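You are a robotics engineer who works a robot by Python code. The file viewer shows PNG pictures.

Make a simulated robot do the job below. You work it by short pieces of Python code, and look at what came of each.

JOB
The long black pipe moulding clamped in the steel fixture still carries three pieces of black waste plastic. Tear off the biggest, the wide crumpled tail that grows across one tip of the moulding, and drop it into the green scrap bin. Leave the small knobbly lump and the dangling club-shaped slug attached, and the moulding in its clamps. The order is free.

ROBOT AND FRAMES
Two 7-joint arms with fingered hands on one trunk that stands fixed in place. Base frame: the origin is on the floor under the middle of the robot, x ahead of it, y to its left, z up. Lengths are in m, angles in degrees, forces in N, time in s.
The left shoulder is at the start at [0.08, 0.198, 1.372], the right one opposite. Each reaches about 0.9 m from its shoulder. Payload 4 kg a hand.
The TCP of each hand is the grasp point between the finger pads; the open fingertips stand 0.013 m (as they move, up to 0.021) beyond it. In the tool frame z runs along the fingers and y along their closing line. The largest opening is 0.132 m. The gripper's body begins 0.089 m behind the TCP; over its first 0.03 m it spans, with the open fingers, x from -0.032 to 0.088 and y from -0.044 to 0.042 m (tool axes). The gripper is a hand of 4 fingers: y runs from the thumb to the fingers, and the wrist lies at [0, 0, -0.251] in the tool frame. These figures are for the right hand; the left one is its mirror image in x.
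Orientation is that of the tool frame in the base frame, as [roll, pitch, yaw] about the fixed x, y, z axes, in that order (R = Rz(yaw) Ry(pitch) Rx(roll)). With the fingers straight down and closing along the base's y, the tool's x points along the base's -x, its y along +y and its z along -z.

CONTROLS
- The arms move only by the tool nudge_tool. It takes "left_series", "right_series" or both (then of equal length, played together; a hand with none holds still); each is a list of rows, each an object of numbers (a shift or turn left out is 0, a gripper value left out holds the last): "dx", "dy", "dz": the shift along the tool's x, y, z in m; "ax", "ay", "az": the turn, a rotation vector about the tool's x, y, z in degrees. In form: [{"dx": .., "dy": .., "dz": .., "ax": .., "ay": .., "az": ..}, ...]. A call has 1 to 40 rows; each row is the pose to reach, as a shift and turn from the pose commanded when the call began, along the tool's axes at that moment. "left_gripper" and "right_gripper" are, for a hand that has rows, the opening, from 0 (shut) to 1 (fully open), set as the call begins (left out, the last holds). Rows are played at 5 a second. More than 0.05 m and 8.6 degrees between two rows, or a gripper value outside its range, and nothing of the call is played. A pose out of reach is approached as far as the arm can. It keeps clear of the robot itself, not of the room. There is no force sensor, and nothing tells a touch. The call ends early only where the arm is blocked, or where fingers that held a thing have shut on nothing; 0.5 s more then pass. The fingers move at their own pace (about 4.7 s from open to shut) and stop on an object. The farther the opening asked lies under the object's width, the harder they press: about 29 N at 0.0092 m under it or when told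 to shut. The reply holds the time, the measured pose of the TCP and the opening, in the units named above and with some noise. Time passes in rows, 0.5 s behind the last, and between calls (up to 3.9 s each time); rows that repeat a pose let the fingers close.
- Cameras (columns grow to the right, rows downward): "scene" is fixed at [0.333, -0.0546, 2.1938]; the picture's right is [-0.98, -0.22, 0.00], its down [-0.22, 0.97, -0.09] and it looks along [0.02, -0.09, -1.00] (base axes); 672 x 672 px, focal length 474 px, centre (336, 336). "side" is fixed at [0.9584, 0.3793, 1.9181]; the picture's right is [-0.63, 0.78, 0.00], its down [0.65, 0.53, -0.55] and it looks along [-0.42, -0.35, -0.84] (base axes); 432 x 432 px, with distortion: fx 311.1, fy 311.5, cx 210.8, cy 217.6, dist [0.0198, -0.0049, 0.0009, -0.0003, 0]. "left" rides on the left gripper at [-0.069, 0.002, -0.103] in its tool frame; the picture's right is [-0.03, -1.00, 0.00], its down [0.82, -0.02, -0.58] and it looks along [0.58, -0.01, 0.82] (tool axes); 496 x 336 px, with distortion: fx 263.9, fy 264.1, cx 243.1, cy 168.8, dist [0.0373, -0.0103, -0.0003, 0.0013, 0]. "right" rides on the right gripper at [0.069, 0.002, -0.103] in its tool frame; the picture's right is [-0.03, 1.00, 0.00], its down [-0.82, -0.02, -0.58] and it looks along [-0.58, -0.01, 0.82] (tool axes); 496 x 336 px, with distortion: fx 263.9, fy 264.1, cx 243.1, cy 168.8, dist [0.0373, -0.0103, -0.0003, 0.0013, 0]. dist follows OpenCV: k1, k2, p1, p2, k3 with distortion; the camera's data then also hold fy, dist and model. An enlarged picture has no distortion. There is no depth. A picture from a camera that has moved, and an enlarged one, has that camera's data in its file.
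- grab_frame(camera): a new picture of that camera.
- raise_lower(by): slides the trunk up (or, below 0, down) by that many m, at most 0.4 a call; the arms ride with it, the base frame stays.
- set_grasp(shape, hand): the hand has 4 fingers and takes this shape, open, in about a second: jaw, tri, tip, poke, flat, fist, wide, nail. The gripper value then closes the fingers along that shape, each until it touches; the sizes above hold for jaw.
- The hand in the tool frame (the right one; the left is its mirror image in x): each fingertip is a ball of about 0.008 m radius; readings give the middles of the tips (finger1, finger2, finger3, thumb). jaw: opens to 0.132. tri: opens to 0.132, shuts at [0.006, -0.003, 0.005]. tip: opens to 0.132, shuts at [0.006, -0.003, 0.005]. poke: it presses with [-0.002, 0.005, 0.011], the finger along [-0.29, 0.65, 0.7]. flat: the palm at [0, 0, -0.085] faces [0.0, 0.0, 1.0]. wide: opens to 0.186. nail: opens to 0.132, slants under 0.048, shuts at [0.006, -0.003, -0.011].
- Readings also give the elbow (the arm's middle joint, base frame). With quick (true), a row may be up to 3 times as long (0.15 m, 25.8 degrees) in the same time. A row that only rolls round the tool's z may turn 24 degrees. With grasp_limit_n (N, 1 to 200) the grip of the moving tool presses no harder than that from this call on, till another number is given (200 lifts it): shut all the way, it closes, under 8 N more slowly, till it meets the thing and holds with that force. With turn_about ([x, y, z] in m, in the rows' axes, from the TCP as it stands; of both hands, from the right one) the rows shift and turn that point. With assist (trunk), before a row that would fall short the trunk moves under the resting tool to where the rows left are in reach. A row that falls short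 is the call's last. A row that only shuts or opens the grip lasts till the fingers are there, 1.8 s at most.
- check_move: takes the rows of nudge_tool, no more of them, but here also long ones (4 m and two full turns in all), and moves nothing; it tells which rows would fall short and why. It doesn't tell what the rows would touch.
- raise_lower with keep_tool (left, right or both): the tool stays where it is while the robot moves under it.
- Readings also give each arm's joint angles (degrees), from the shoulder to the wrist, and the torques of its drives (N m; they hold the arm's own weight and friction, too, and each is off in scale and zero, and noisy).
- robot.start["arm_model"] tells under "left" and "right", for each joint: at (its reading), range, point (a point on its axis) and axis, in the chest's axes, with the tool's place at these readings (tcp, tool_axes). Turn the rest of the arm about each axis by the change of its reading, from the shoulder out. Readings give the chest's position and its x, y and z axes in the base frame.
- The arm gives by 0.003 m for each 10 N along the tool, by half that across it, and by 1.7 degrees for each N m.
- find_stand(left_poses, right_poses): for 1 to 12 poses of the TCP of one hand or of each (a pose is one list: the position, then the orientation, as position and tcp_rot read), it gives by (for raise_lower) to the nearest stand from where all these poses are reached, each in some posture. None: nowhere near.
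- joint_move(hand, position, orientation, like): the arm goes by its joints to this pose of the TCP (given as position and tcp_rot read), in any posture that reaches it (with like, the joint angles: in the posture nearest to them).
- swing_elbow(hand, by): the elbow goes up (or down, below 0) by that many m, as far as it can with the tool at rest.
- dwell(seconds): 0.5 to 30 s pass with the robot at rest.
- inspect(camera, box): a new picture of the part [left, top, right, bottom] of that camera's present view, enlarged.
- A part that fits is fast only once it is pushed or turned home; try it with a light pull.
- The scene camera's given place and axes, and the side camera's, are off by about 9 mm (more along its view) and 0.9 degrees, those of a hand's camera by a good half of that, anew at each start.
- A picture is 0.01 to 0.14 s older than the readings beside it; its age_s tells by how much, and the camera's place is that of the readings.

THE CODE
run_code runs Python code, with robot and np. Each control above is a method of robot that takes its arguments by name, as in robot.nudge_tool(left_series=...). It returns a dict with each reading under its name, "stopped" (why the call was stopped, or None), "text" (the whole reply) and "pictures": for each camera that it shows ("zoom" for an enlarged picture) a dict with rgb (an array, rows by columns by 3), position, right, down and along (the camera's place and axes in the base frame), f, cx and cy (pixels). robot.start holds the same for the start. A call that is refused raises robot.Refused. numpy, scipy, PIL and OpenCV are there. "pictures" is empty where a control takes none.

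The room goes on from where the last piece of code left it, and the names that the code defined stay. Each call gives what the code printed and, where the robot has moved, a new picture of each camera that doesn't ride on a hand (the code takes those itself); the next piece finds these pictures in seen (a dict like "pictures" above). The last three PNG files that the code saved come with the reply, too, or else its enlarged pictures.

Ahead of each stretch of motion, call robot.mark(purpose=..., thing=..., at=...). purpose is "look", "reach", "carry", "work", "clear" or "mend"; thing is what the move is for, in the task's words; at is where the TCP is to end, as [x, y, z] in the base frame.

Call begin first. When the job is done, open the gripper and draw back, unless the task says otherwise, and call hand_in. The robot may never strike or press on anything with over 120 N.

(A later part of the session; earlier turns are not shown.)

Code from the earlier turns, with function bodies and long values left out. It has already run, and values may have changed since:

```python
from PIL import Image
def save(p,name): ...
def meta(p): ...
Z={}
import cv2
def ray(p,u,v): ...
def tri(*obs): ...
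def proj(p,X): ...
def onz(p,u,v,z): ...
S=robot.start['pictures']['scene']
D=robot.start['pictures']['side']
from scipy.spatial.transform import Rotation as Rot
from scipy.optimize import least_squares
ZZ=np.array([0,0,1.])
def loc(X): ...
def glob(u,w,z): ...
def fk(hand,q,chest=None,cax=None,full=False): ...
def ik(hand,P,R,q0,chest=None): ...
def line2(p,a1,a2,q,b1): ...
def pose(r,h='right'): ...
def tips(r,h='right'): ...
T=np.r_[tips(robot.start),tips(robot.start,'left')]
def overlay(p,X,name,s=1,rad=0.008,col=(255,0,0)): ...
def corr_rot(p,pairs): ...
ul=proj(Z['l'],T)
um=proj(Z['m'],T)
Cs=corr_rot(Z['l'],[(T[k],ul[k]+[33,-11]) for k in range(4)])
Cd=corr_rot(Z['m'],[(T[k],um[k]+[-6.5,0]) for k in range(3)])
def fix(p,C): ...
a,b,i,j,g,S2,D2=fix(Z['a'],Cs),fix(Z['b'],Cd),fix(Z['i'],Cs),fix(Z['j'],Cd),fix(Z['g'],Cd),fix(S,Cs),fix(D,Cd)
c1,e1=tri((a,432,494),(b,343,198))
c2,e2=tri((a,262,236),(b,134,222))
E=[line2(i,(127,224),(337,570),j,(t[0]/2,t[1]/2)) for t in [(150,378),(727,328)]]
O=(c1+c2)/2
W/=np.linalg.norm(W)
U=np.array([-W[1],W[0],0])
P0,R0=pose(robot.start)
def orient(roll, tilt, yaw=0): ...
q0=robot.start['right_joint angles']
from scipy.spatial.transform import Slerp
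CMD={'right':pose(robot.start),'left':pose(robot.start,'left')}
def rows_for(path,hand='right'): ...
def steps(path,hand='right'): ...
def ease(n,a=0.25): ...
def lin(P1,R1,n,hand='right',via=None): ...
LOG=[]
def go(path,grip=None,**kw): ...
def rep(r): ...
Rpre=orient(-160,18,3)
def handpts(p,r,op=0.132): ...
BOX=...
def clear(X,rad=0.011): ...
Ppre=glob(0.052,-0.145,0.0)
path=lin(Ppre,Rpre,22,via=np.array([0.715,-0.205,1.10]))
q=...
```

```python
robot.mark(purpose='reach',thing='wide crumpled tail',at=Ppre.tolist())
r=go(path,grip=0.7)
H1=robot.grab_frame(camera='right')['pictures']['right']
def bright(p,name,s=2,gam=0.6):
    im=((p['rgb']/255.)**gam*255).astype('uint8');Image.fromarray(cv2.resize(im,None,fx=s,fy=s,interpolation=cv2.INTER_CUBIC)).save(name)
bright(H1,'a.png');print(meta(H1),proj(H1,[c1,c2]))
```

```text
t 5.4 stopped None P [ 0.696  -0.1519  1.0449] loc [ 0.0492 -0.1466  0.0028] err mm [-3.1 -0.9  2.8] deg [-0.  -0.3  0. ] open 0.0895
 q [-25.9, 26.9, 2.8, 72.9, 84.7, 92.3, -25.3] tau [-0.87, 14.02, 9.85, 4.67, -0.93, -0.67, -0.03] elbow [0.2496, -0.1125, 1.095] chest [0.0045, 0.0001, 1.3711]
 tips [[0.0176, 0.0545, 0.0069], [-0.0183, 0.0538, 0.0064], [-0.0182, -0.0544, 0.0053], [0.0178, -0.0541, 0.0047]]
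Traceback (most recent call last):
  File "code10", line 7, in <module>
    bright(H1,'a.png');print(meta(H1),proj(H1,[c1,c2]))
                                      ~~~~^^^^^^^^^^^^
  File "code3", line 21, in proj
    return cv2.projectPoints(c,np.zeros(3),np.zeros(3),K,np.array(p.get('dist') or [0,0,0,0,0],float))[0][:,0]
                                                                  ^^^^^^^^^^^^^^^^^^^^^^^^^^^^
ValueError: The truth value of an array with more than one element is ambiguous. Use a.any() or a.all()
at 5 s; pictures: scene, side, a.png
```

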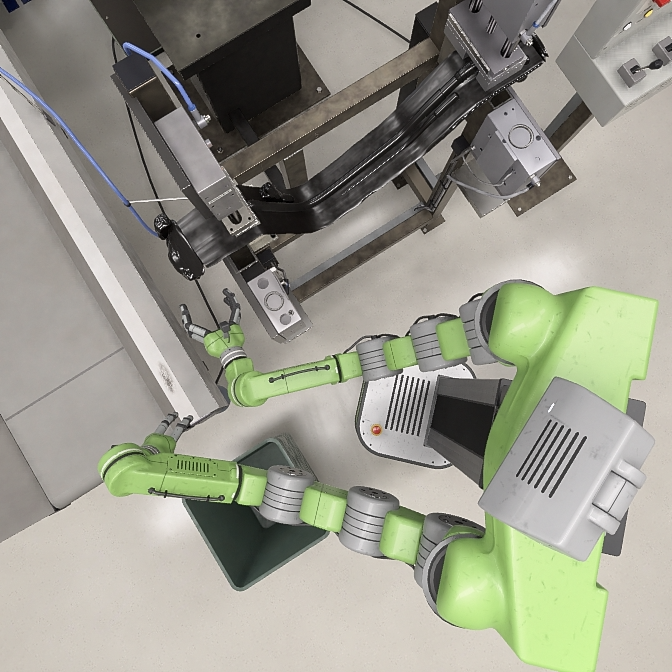

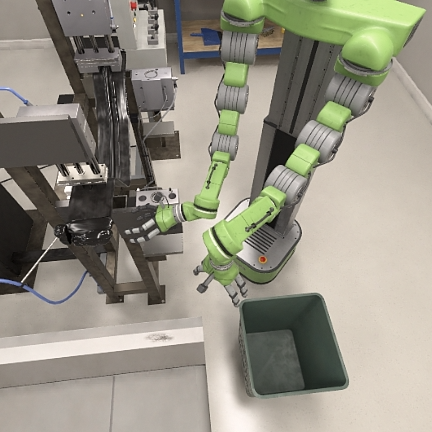

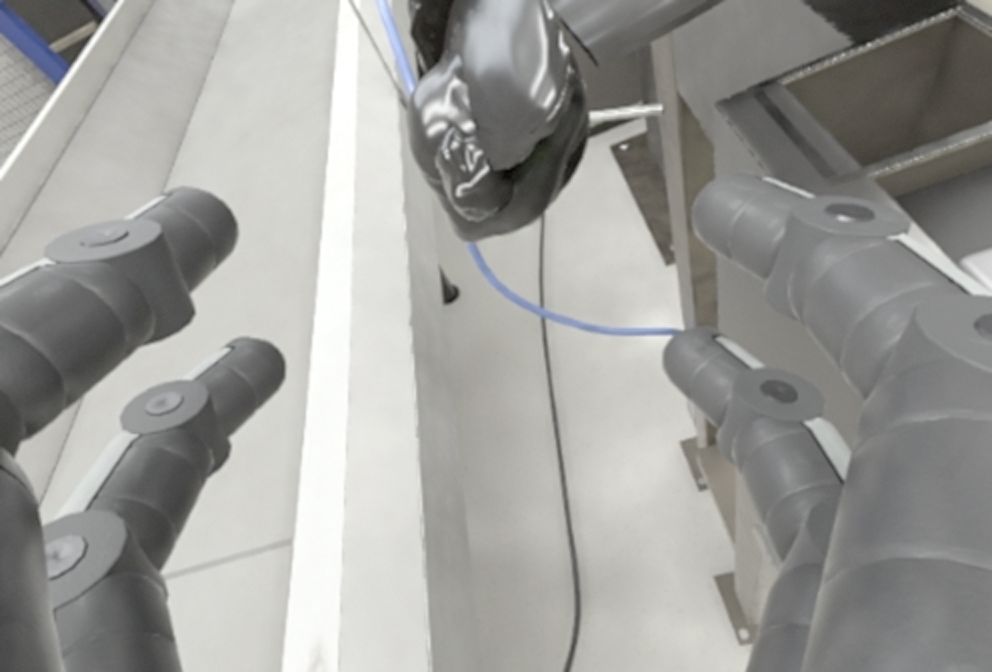

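```python
def proj(p,X):
    X=np.atleast_2d(np.array(X,float))-np.array(p['position'])
    c=np.stack([X@np.array(p['right']),X@np.array(p['down']),X@np.array(p['along'])],1)
    K=np.array([[p['f'],0,p['cx']],[0,p.get('fy',p['f']),p['cy']],[0,0,1]])
    d=p.get('dist'); d=np.zeros(5) if d is None else np.array(d,float)
    return cv2.projectPoints(c,np.zeros(3),np.zeros(3),K,d)[0][:,0]
print(loc(H1['position']),proj(H1,[c1,c2])*2,proj(H1,tips(r))*2)
Hz=robot.inspect(camera='right',box=[160,0,352,130])['pictures']['zoom'];bright(Hz,'a.png',2,0.6);print(Hz['rgb'].shape)
Z['n']=robot.inspect(camera='scene',box=[140,205,280,345])['pictures']['zoom'];overlay(fix(Z['n'],Cs),tips(r),'b.png')
Z['o']=robot.inspect(camera='side',box=[50,170,160,280])['pictures']['zoom'];overlay(fix(Z['o'],Cd),tips(r),'c.png',2)
```

```text
[ 0.0293 -0.2263  0.0963] [[601.46945673  84.47580643]
 [513.87789359 -59.31041738]] [[734.25128161 232.35204905]
 [698.21323743 361.10136223]
 [287.20855896 371.361398  ]
 [248.25633769 247.34926167]]
(331, 496, 3)
at 5 s; pictures: a.png, b.png, c.png
```

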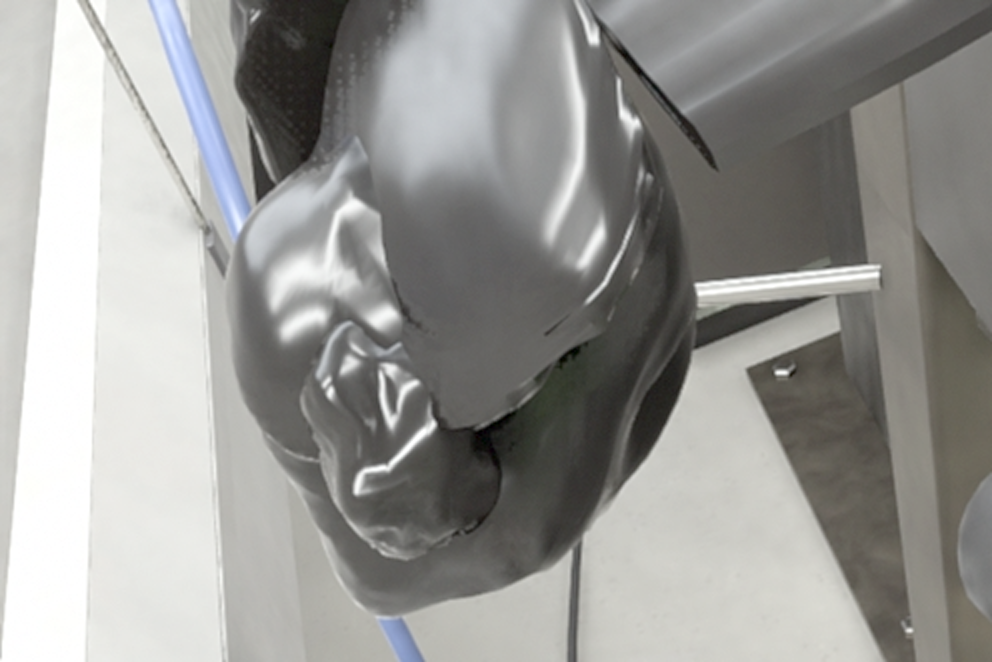

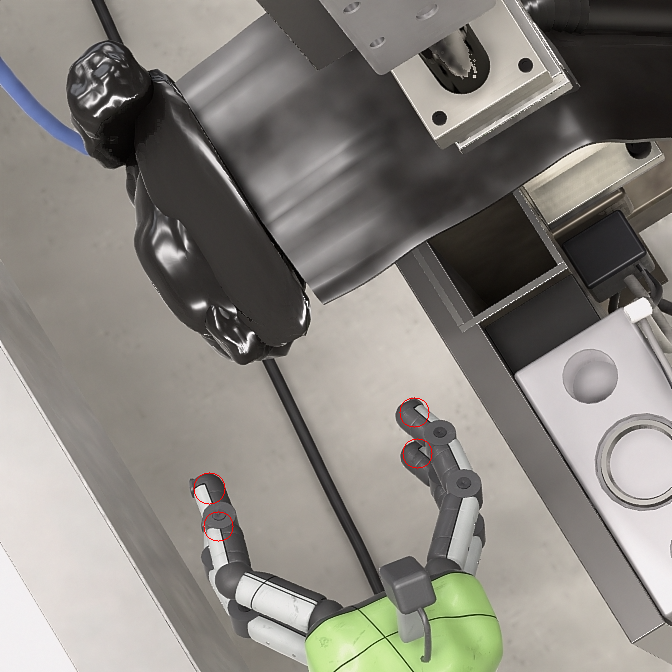

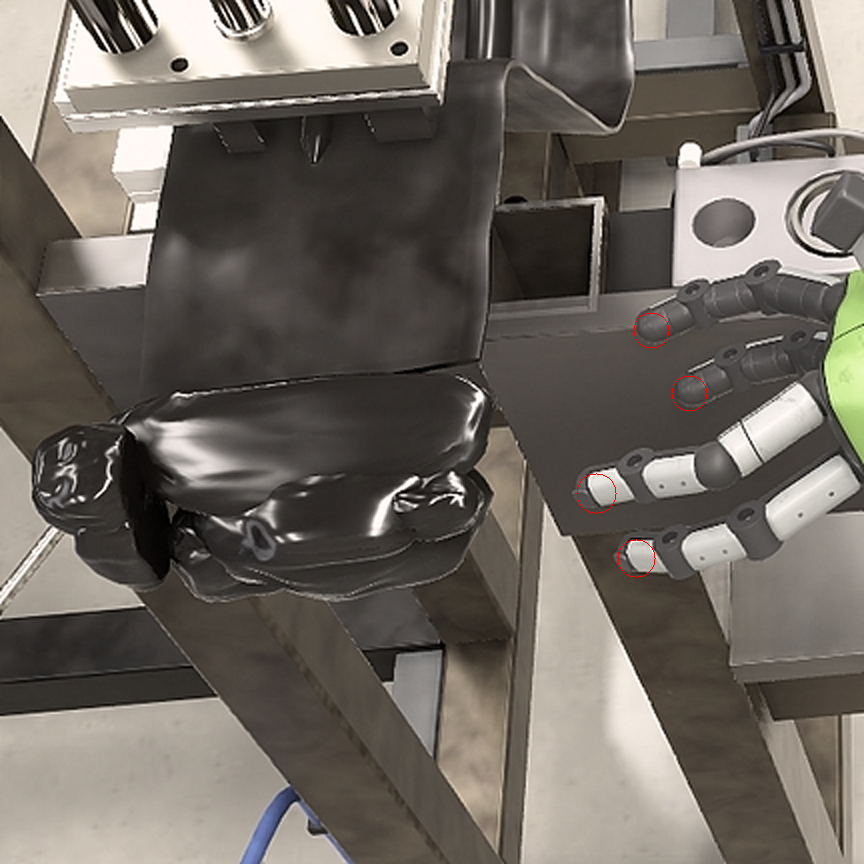

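```python
tubeo=tri((i,204,301),(j,135,170.5))[0];tubei=tri((i,326,226),(j,137.5,108.5))[0]
Tn=tips(r)
pairs=[(Tn[0],(732,213)),(Tn[1],(693,356)),(Tn[2],(255,368)),(Tn[3],(199,225)),(c1,(597,64))]
print(proj(H1,[tubeo,tubei])*2)
pairs.append((tubeo,(852,180)))
def adj(p,x):
    q=fix(p,Rot.from_rotvec(x[3:]).as_matrix());q['position']=np.array(p['position'])+x[:3];return q
def f(x): return np.r_[(proj(adj(H1,x),[p for p,_ in pairs])*2-np.array([u for _,u in pairs])).ravel()/4,x[:3]/0.006,x[3:]/0.01]
s=least_squares(f,np.zeros(6));xh=s.x;print(xh,np.round(s.fun,1))
Hc=adj(Hz,xh)
silH=np.array([(345,-400),(345,0),(325,80),(320,150),(260,200),(228,280),(235,380),(265,450),(305,505),(335,580),(380,616),(470,597),(560,563),(610,505),(665,430),(695,330),(688,230),(650,140),(590,0),(520,-400)])/2
silS=np.array([(235,222),(262,236),(300,300),(385,435),(412,472),(418,520),(398,542),(390,556),(365,558),(340,566),(300,535),(250,500),(215,440),(212,390),(203,340),(215,310)])
silD=np.array([(200,375),(300,328),(500,310),(700,292),(810,292),(872,335),(862,420),(840,460),(874,505),(840,590),(810,650),(720,675),(590,696),(500,680),(400,698),(340,680),(300,625)])*0.432
us=np.arange(-0.03,0.09,0.002);ws=np.arange(-0.09,0.08,0.002);zs=np.arange(-0.13,0.03,0.002)
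G=np.stack(np.meshgrid(us,ws,zs,indexing='ij'),-1).reshape(-1,3);GX=O+G@np.array([U,W,ZZ])
from matplotlib.path import Path
def pin(p,X):
    X=X-np.array(p['position']);d=X@p['along'];return np.c_[X@p['right']/d*p['f']+p['cx'],X@p['down']/d*p['f']+p['cy']]
M=[Path(sl).contains_points(pin(p,GX)).reshape(len(us),len(ws),len(zs)) for p,sl in((Hc,silH),(a,silS),(g,silD))]
hull=M[0]&M[1]&M[2]
import matplotlib;matplotlib.use('Agg');import matplotlib.pyplot as plt
fig,ax=plt.subplots(2,4,figsize=(14,9))
for A,wv in zip(ax.ravel(),(-0.066,-0.056,-0.046,-0.036,-0.026,-0.016,0,0.02)):
    k=np.abs(ws-wv).argmin();A.imshow(np.stack([m[:,k,:].T for m in M],-1)*1.0,origin='lower',extent=[us[0],us[-1],zs[0],zs[-1]]);A.set_title(str(wv));A.grid()
plt.tight_layout();plt.savefig('a.png',dpi=80)
for n,obs in [('crumple tip',[(a,303,499),(b,288,282),(Hc,345/2,325/2)]),('third corner',[(a,390,555),(g,874*.432,505*.432),(Hc,380/2,614/2)]),('roll low',[(a,368,543),(g,825*.432,468*.432),(Hc,450/2,428/2)]),('crumple end',[(a,342,565),(g,858*.432,520*.432),(Hc,410/2,557/2)])]:
    X,e=tri(*obs);print(n,loc(X),e)
```

```text
[[ 827.02556299  194.82895761]
 [1085.48776395  105.54971711]]
[ 7.15232633e-04 -5.55905213e-03 -1.16871270e-02  7.53155859e-05
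 -9.65320715e-03  1.35217156e-02] [ 1.3  0.3  1.2  0.4 -0.8 -0.7  0.6  0.8 -0.  -1.  -2.8 -0.2  0.1 -0.9
 -1.9  0.  -1.   1.4]
Traceback (most recent call last):
  File "code12", line 17, in <module>
    from matplotlib.path import Path
ModuleNotFoundError: No module named 'matplotlib'
at 5 s; pictures: none, as the robot has not moved
```

```python
def pin(p,X):
    X=X-np.array(p['position']);d=X@p['along'];return np.c_[X@p['right']/d*p['f']+p['cx'],X@p['down']/d*p['f']+p['cy']]
def inside(sl,uv):
    m=np.zeros((1400,1400),'uint8');cv2.fillPoly(m,[np.round(sl+300).astype('int32')],1)
    q=np.clip(np.round(uv+300).astype(int),0,1399);return m[q[:,1],q[:,0]]>0
M=[inside(sl,pin(p,GX)).reshape(len(us),len(ws),len(zs)) for p,sl in((Hc,silH),(a,silS),(g,silD))]
hull=M[0]&M[1]&M[2]
tiles=[]
for wv in(-0.066,-0.056,-0.046,-0.036,-0.026,-0.016,0,0.02):
    k=np.abs(ws-wv).argmin();im=(np.stack([m[:,k,::-1].T for m in M],-1)*110+hull[:,k,::-1].T[...,None]*145).astype('uint8')
    im=cv2.resize(im,None,fx=5,fy=5,interpolation=cv2.INTER_NEAREST)
    for u in np.arange(-0.02,0.09,0.02):
        x=int((u-us[0])*2500+2);cv2.line(im,(x,0),(x,400),(160,160,160),1);cv2.putText(im,'%d'%round(u*1000),(x+2,392),0,0.4,(255,255,0))
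    for z in np.arange(-0.12,0.03,0.02):
        y=int((zs[-1]-z)*2500+2);cv2.line(im,(0,y),(300,y),(160,160,160),1);cv2.putText(im,'%d'%round(z*1000),(0,y-2),0,0.4,(255,255,0))
    cv2.putText(im,'w=%g'%wv,(180,15),0,0.55,(255,255,255));tiles.append(im)
Image.fromarray(np.vstack([np.hstack(tiles[:4]),np.hstack(tiles[4:])])).save('a.png')
for n,obs in [('crumple tip',[(a,303,499),(b,288,282),(Hc,345/2,325/2)]),('third corner',[(a,390,555),(g,874*.432,505*.432),(Hc,380/2,614/2)]),('roll low',[(a,368,543),(g,825*.432,468*.432),(Hc,450/2,428/2)]),('crumple end',[(a,342,565),(g,858*.432,520*.432),(Hc,410/2,557/2)])]:
    X,e=tri(*obs);print(n,loc(X),e)
bright(Z['a'],'b.png',1.5,0.5)
```

```text
crumple tip [ 0.051  -0.0313 -0.0218] [0.0011, 0.0008, 0.0008]
third corner [ 0.0456 -0.0707 -0.0387] [0.0102, 0.0039, 0.0134]
roll low [ 0.0392 -0.0617 -0.0251] [0.0014, 0.0018, 0.0008]
crumple end [ 0.052  -0.0655 -0.0347] [0.005, 0.0036, 0.0044]
at 5 s; pictures: a.png, b.png
```

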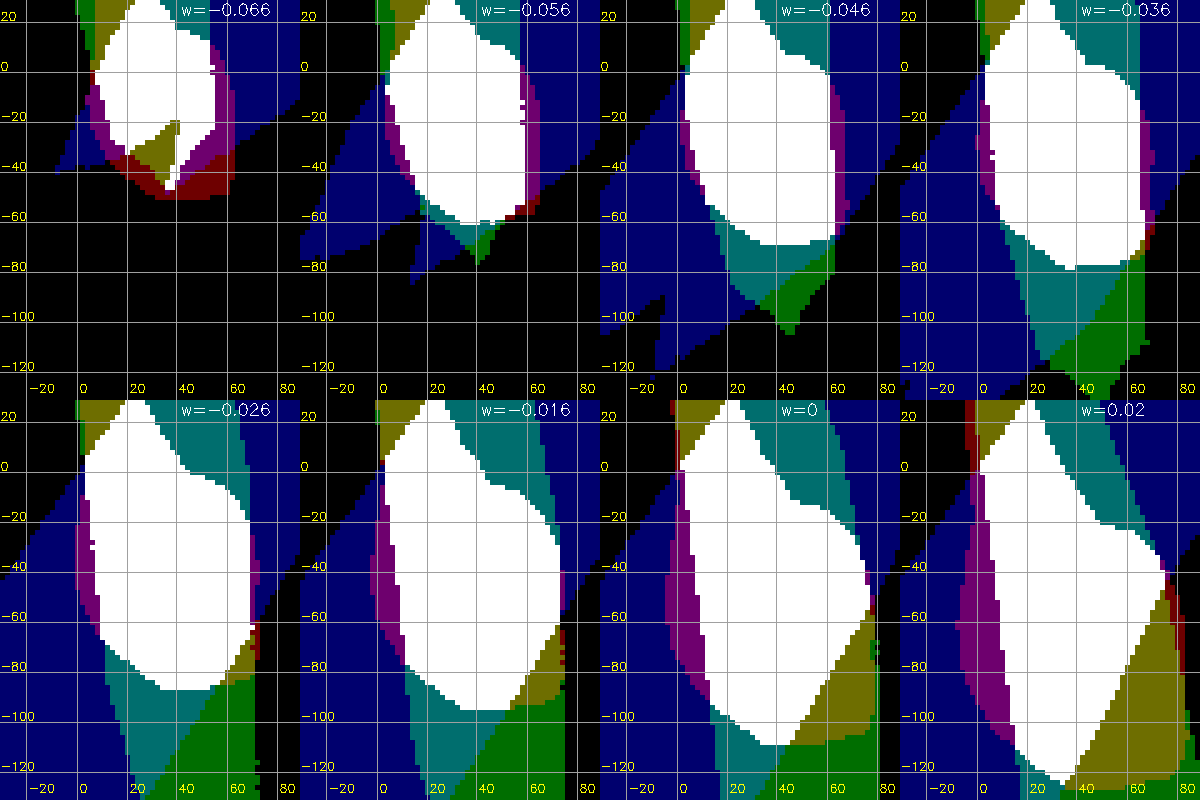

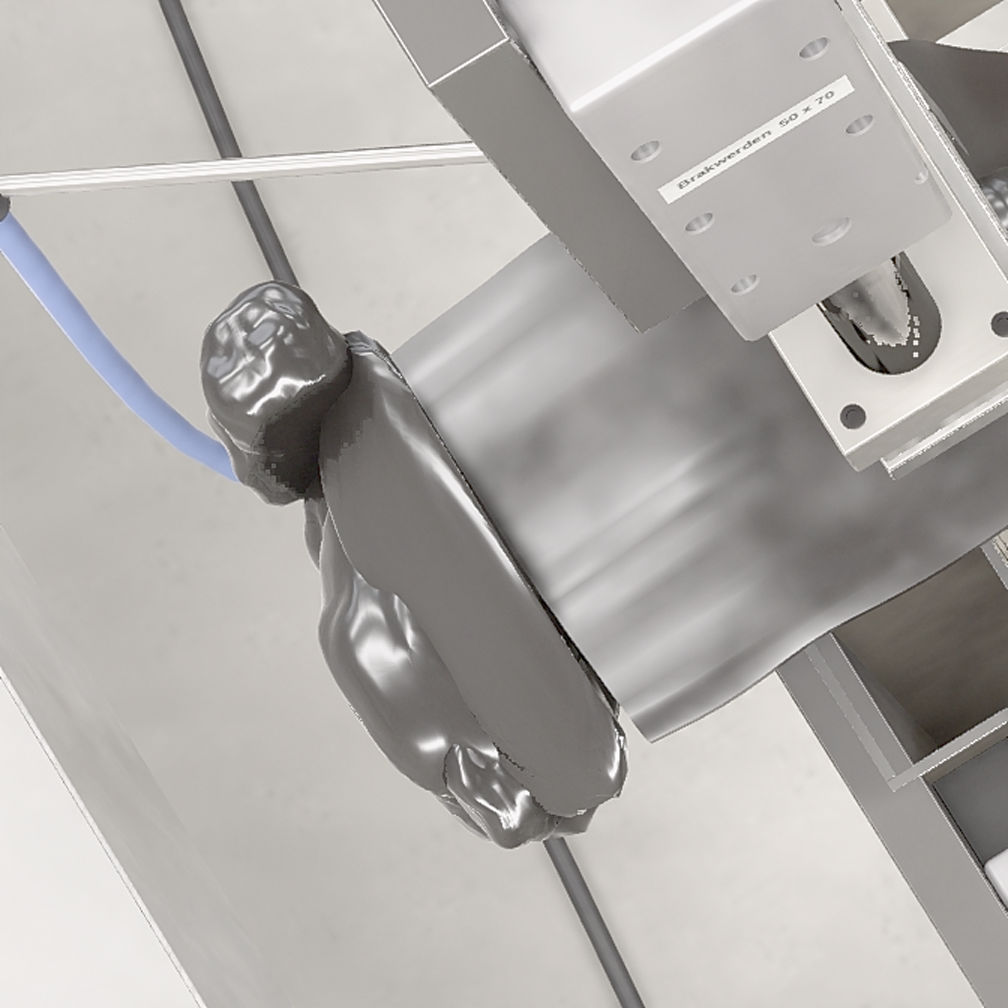

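```python
Rg=orient(-142,17,3);Pg=glob(0.036,-0.015,-0.039)
robot.mark(purpose='reach',thing='wide crumpled tail',at=Pg.tolist())
r=robot.raise_lower(by=-0.035);CMD['right']=(pose(r)[0],Rpre);CMD['left']=pose(r,'left');rep(r)
path=lin(glob(0.039,-0.088,-0.035),Rg,6)
for p,r_ in path+[(Pg,Rg)]: print(loc(p),clear(handpts(p,r_,0.092)))
print(ik('right',Pg,Rg,r['right_joint angles'],r['chest position']))
r=go(path)
H2=robot.grab_frame(camera='right')['pictures']['right'];bright(H2,'a.png')
def views(r):
    Z['n']=robot.inspect(camera='scene',box=[140,200,270,330])['pictures']['zoom'];overlay(fix(Z['n'],Cs),tips(r),'b.png')
    Z['o']=robot.inspect(camera='side',box=[50,175,150,275])['pictures']['zoom'];overlay(fix(Z['o'],Cd),tips(r),'c.png',2)
views(r)
```

```text
t 6.5 stopped None P [ 0.6953 -0.151   1.0091] loc [ 0.0494 -0.1477 -0.033 ] err mm [0. 0. 0.] deg [-0.  -0.3  0.1] open 0.0895
 q [-26.0, 26.5, 3.4, 72.1, 84.6, 92.2, -24.7] tau [-0.62, 15.45, 10.75, 4.23, -0.99, -0.67, 0.01] elbow [0.2501, -0.1145, 1.0607] chest [0.0046, 0.0, 1.3394]
 tips [[0.0176, 0.0545, 0.0069], [-0.0183, 0.0538, 0.0064], [-0.0182, -0.0544, 0.0053], [0.0178, -0.0541, 0.0047]]
[ 0.0487 -0.1435 -0.0331] {'plate': 0.011, 'mould': 0.063, 'tail': 0.043, 'clamp': 0.096}
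[ 0.0464 -0.1307 -0.0336] {'plate': 0.009, 'mould': 0.054, 'tail': 0.029, 'clamp': 0.09}
[ 0.0442 -0.1179 -0.034 ] {'plate': 0.006, 'mould': 0.046, 'tail': 0.014, 'clamp': 0.084}
[ 0.042  -0.1051 -0.0344] {'plate': 0.005, 'mould': 0.04, 'tail': 0.001, 'clamp': 0.08}
[ 0.0397 -0.0923 -0.0349] {'plate': 0.004, 'mould': 0.036, 'tail': -0.006, 'clamp': 0.078}
[ 0.039 -0.088 -0.035] {'plate': 0.003, 'mould': 0.036, 'tail': -0.006, 'clamp': 0.078}
[ 0.036 -0.015 -0.039] {'plate': 0.0, 'mould': 0.019, 'tail': -0.011, 'clamp': 0.069}
(array([-12.6,  42. ,  -3.8,  53.2,  90.7,  71.4,   6.6]), 0.0)
t 8.1 stopped None P [ 0.7324 -0.2013  1.007 ] loc [ 0.0381 -0.0863 -0.0351] err mm [ 0.6 -1.9 -0.1] deg [0.2 0.1 0.1] open 0.0895
 q [-19.3, 30.4, 0.8, 67.8, 88.1, 82.3, -2.0] tau [-0.08, 15.81, 11.06, 4.43, -0.75, -0.56, -0.09] elbow [0.2689, -0.1271, 1.0687] chest [0.0049, -0.0002, 1.3394]
 tips [[0.0176, 0.0545, 0.0069], [-0.0183, 0.0538, 0.0064], [-0.0182, -0.0544, 0.0053], [0.0178, -0.0541, 0.0047]]
at 8 s; pictures: scene, side, a.png, b.png, c.png
```

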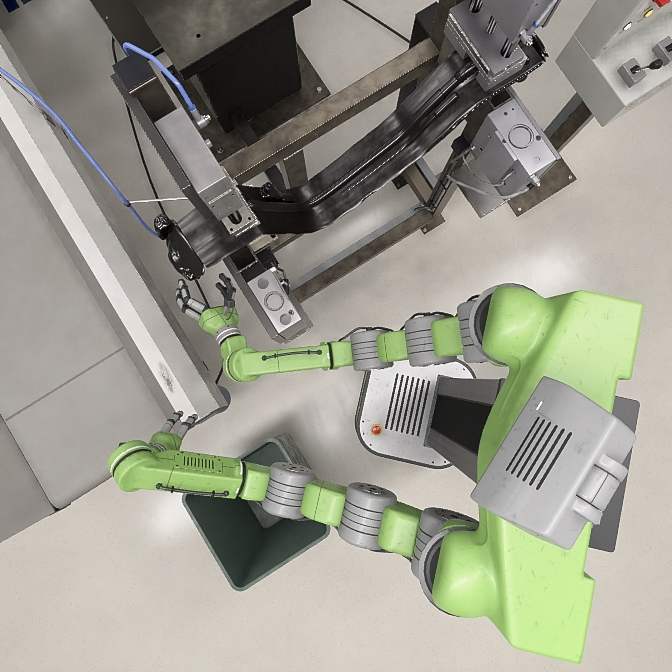

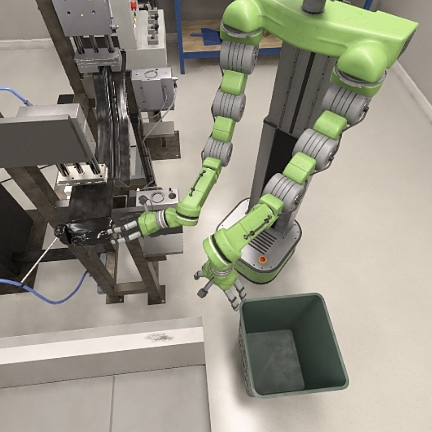

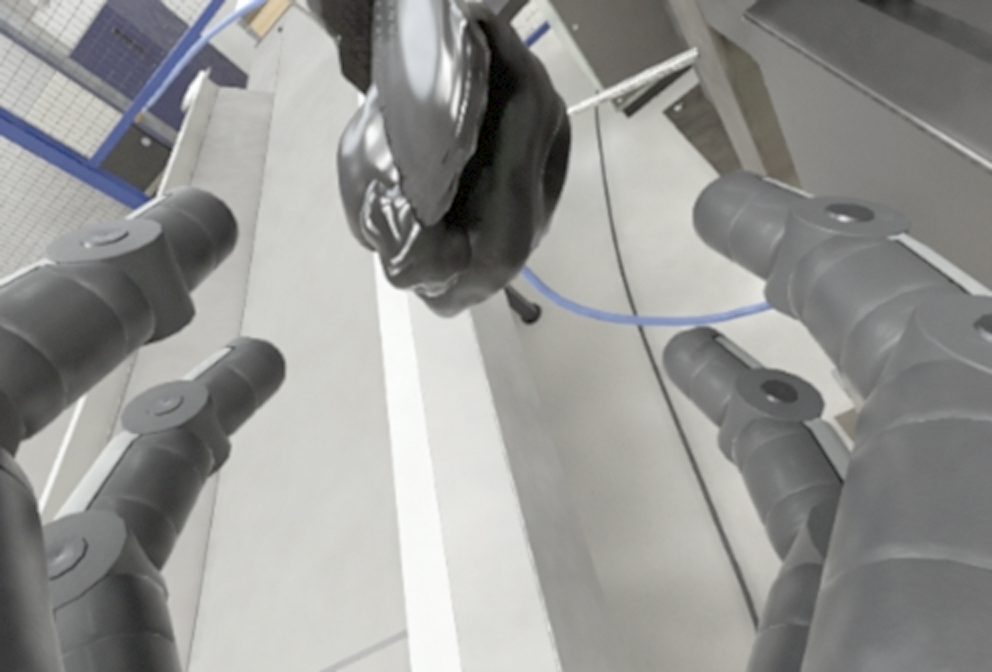

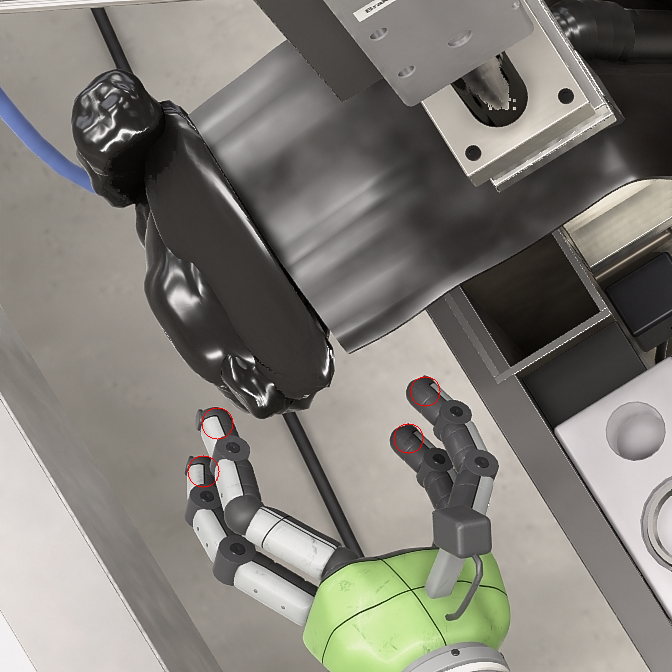

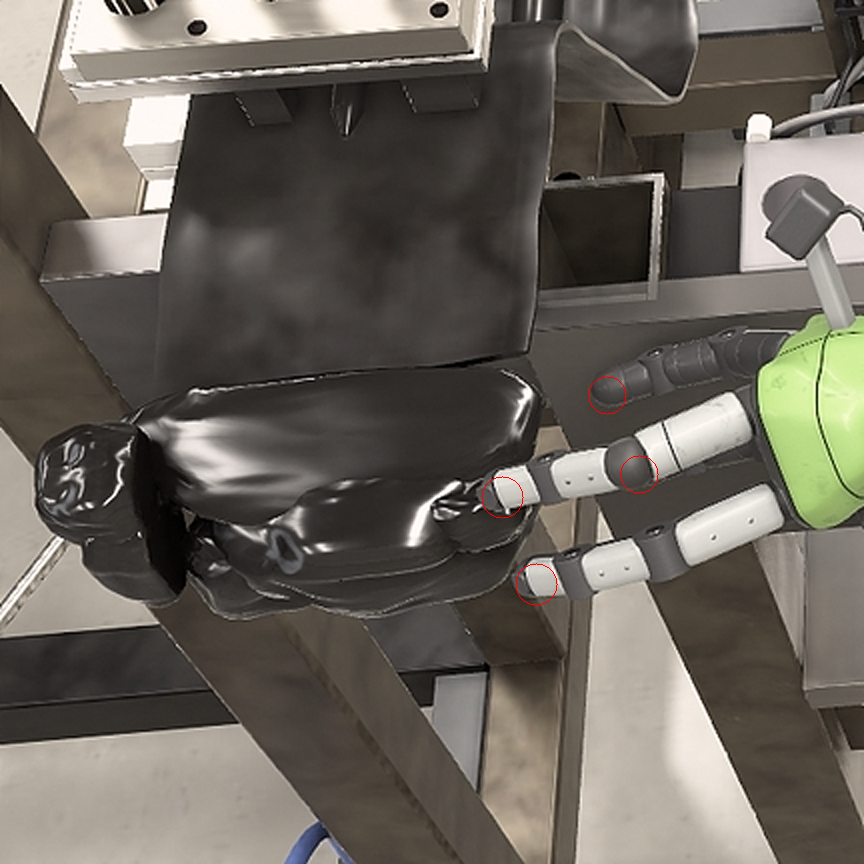

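```python
R1=pose(LOG[0])[1];xt=np.r_[R1.T@xh[:3],R1.T@xh[3:]]
def hfix(p,r):
    R=pose(r)[1];return adj(p,np.r_[R@xt[:3],R@xt[3:]])
H2c=hfix(H2,r)
sil2=np.array([(378,-500),(376,0),(372,85),(345,130),(336,170),(345,215),(360,245),(380,255),(390,285),(415,292),(445,317),(490,298),(525,265),(560,195),(571,140),(562,105),(520,40),(485,3),(470,0),(470,-500)])/2
M.append(inside(sil2,proj(H2c,GX)).reshape(hull.shape));hull2=hull&M[3]
tiles=[]
for wv in(-0.066,-0.056,-0.046,-0.036,-0.026,-0.016,0,0.02):
    k=np.abs(ws-wv).argmin();im=(np.stack([m[:,k,::-1].T for m in (hull,M[3],M[3])],-1)*110+hull2[:,k,::-1].T[...,None]*145).astype('uint8')
    im=cv2.resize(im,None,fx=5,fy=5,interpolation=cv2.INTER_NEAREST)
    for u in np.arange(-0.02,0.09,0.02):
        x=int((u-us[0])*2500+2);cv2.line(im,(x,0),(x,400),(160,160,160),1);cv2.putText(im,'%d'%round(u*1000),(x+2,392),0,0.4,(255,255,0))
    for z in np.arange(-0.12,0.03,0.02):
        y=int((zs[-1]-z)*2500+2);cv2.line(im,(0,y),(300,y),(160,160,160),1);cv2.putText(im,'%d'%round(z*1000),(0,y-2),0,0.4,(255,255,0))
    for t in Pg+np.array(r['right_fingertips'])@Rg.T:
        l=loc(t);cv2.circle(im,(int((l[0]-us[0])*2500+2),int((zs[-1]-l[2])*2500+2)),22,(255,0,0),2)
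    cv2.putText(im,'w=%g'%wv,(180,15),0,0.55,(255,255,255));tiles.append(im)
Image.fromarray(np.vstack([np.hstack(tiles[:4]),np.hstack(tiles[4:])])).save('a.png')
for n,uv in(('front',(336,165)),('back',(571,140))):
    o,d=ray(H2c,uv[0]/2,uv[1]/2)
    for wv in(-0.03,-0.015,0): 
        X=o+d*((wv-(o-O)@W)/(d@W));print(n,loc(X),np.round(Rg.T@(X-Pg),4))
overlay(H2c,Pg+np.array([[sx*.018,sy*.036,.005] for sx in(-1,1) for sy in(-1,1)])@Rg.T,'b.png',2)
print(proj(H2c,[glob(0.051,-0.0313,-0.0218),glob(0.0392,-0.0617,-0.0251)])*2)
```

```text
front [ 0.0523 -0.03   -0.0144] [ 0.0053 -0.0239 -0.0223]
front [ 0.0583 -0.015  -0.0196] [ 0.0006 -0.0287 -0.0068]
front [ 0.0642 -0.     -0.0248] [-0.004  -0.0336  0.0088]
back [ 0.0005 -0.03   -0.0562] [ 0.0063  0.041  -0.0075]
back [ 0.0009 -0.015  -0.0659] [0.0017 0.0432 0.0096]
back [ 0.0012 -0.     -0.0757] [-0.0028  0.0454  0.0268]
[[360.81945346 181.72561126]
 [412.06883181 224.09318167]]
at 8 s; pictures: a.png, b.png
```

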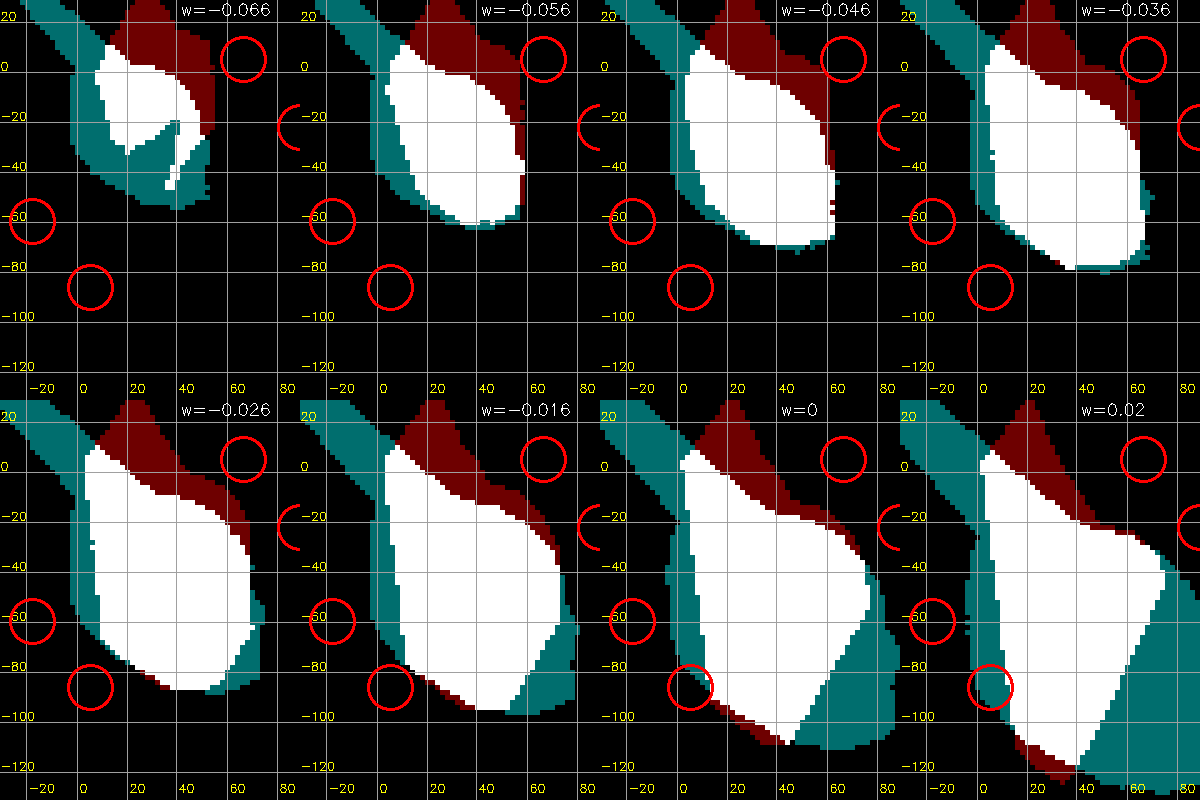

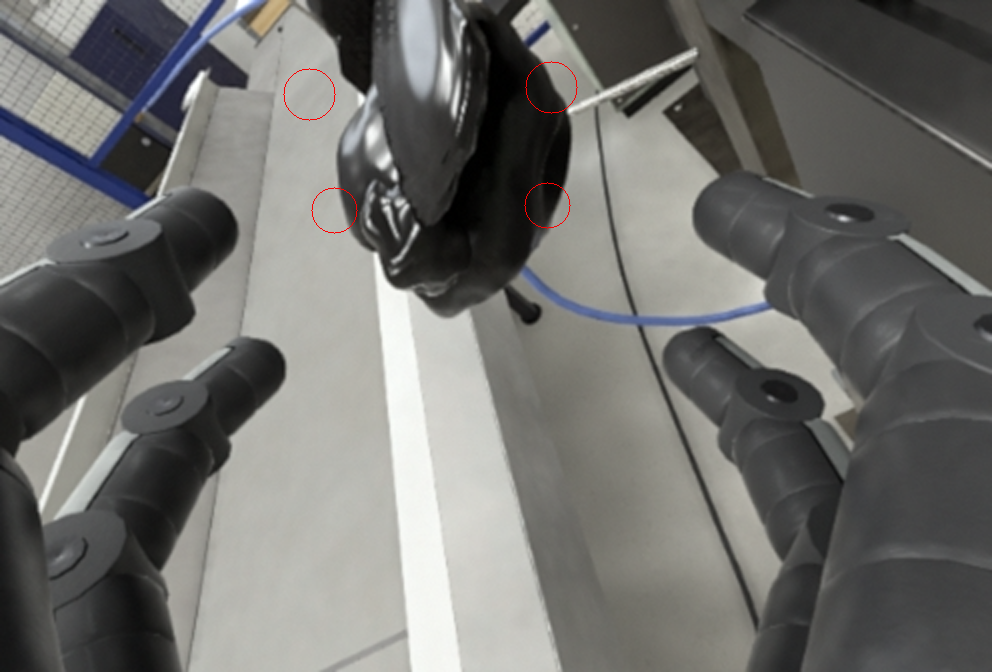

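```python
Pg=glob(0.0365,-0.014,-0.040)
robot.mark(purpose='reach',thing='wide crumpled tail',at=Pg.tolist())
r=go(lin(Pg,Rg,6));r_free=r
if r['stopped'] is None and np.linalg.norm(pose(r)[0]-Pg)<0.005:
    r=go([(Pg,Rg)]*2,grip=0.0)
H3=robot.grab_frame(camera='right')['pictures']['right'];bright(H3,'a.png');views(r)
```

```text
t 9.7 stopped None P [ 0.7847 -0.2511  1.0007] loc [ 0.0375 -0.0141 -0.0414] err mm [ 0.6  0.7 -1.4] deg [ 0.3  0.  -0.1] open 0.0895
 q [-12.3, 40.5, -2.8, 54.6, 90.9, 71.3, 6.0] tau [-0.46, 17.87, 11.39, 4.41, -0.74, -0.57, -0.01] elbow [0.3133, -0.1445, 1.1009] chest [0.0061, 0.0001, 1.3405]
 tips [[0.0176, 0.0545, 0.0069], [-0.0183, 0.0538, 0.0064], [-0.0182, -0.0544, 0.0053], [0.0178, -0.0541, 0.0047]]
t 13.4 stopped None P [ 0.7862 -0.2543  1.001 ] loc [ 0.0362 -0.0108 -0.0411] err mm [ 2.1 -2.5 -1.1] deg [ 0.3 -0.1 -0.1] open 0.0305
 q [-12.2, 40.3, -2.8, 54.8, 91.1, 70.9, 5.9] tau [-1.8, 18.09, 12.07, 4.74, -0.81, -0.36, 0.04] elbow [0.313, -0.1478, 1.0998] chest [0.006, -0.0004, 1.338]
 tips [[0.0178, 0.0299, 0.004], [-0.0179, 0.0224, 0.0024], [-0.0183, -0.024, 0.0037], [0.0182, -0.014, 0.0027]]
at 13 s; pictures: scene, side, a.png, b.png, c.png
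```

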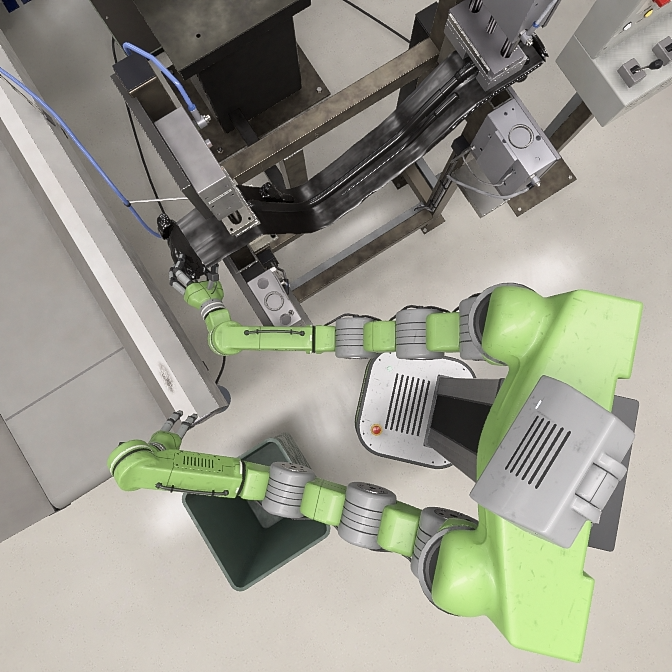

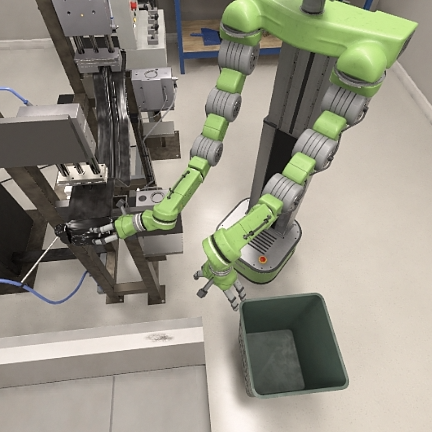

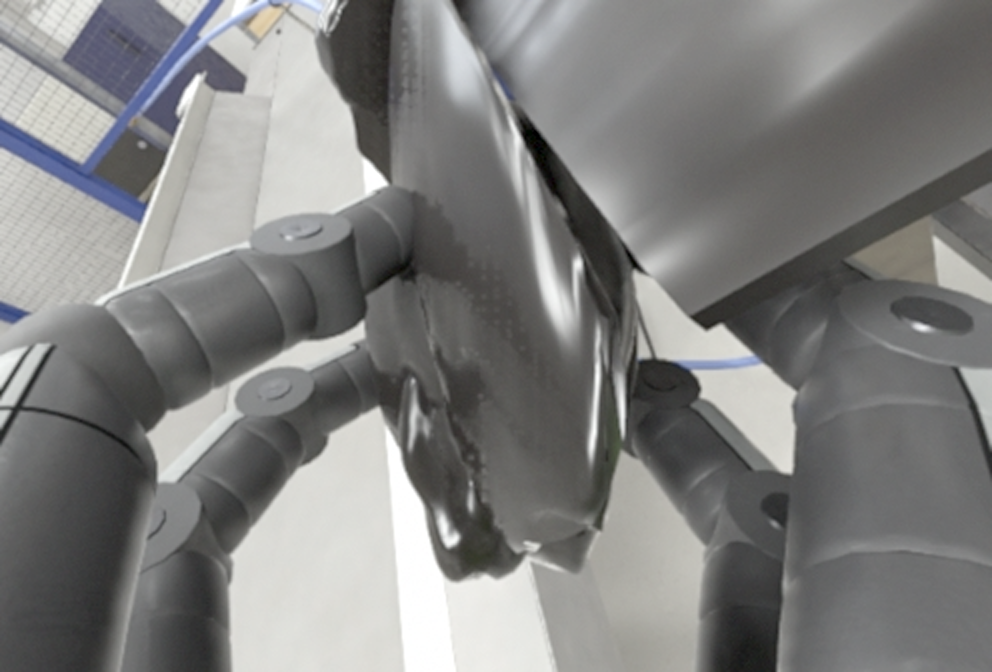

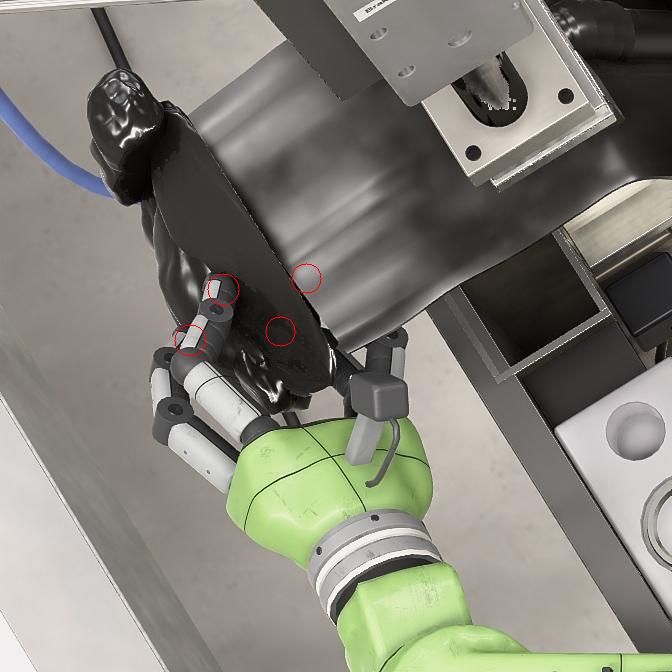

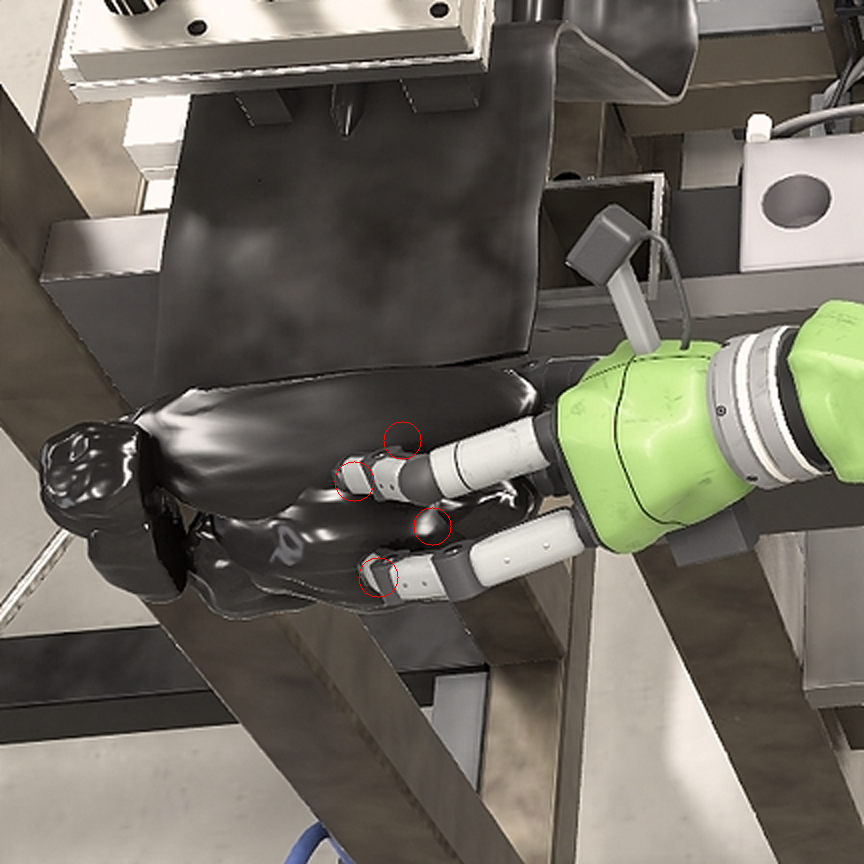

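```python
def wrench(r,ref):
    P,R,pts,axs=fk('right',r['right_joint angles'],r['chest position'],r['chest axes'],True)
    J=np.array([np.r_[np.cross(x,P-p),x] for p,x in zip(pts,axs)])
    dt=np.array(r['right_joint torques'])-np.array(ref['right_joint torques']);w=np.array([1,1,1,2,6,6,10.])
    A=np.r_[J*w[:,None],np.diag([0,0,0,.7,.7,.7])];x=np.linalg.lstsq(A,np.r_[dt*w,np.zeros(6)],rcond=None)[0]
    B=np.array([U,W,ZZ]);print(' F(u,w,z)',np.round(B@x[:3],1),'M',np.round(B@x[3:],2))
P1=Pg+0.013*U-0.003*W-0.009*ZZ
path=lin(P1,Rg,5);print(ik('right',P1,Rg,r['right_joint angles'],r['chest position']))
robot.mark(purpose='work',thing='wide crumpled tail',at=P1.tolist())
r=go(path);wrench(r,r_free)
H4=robot.grab_frame(camera='right')['pictures']['right'];bright(H4,'a.png');views(r)
```

```text
(array([-13.6,  45.6,  -5.4,  47.3,  88.5,  71. ,  11.4]), 0.0)
t 14.9 stopped None P [ 0.788  -0.254   0.9982] loc [ 0.0376 -0.0097 -0.0439] err mm [ -2.8 -13.7   5.1] deg [ 0.1  0.6 -0.4] open 0.0286
 q [-12.8, 44.3, -4.7, 49.0, 88.6, 70.7, 9.8] tau [-18.69, 15.15, 7.64, 0.53, 3.81, -3.7, 0.55] elbow [0.3285, -0.142, 1.1124] chest [-0.0025, -0.0049, 1.3392]
 tips [[0.0178, 0.0299, 0.004], [-0.0186, 0.0227, 0.0031], [-0.018, -0.0205, 0.0032], [0.0189, -0.0127, 0.0026]]
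 F(u,w,z) [ 28.7  -6.7 -14.9] M [-0.18  0.38 -0.64]
at 15 s; pictures: scene, side, a.png, b.png, c.png
```

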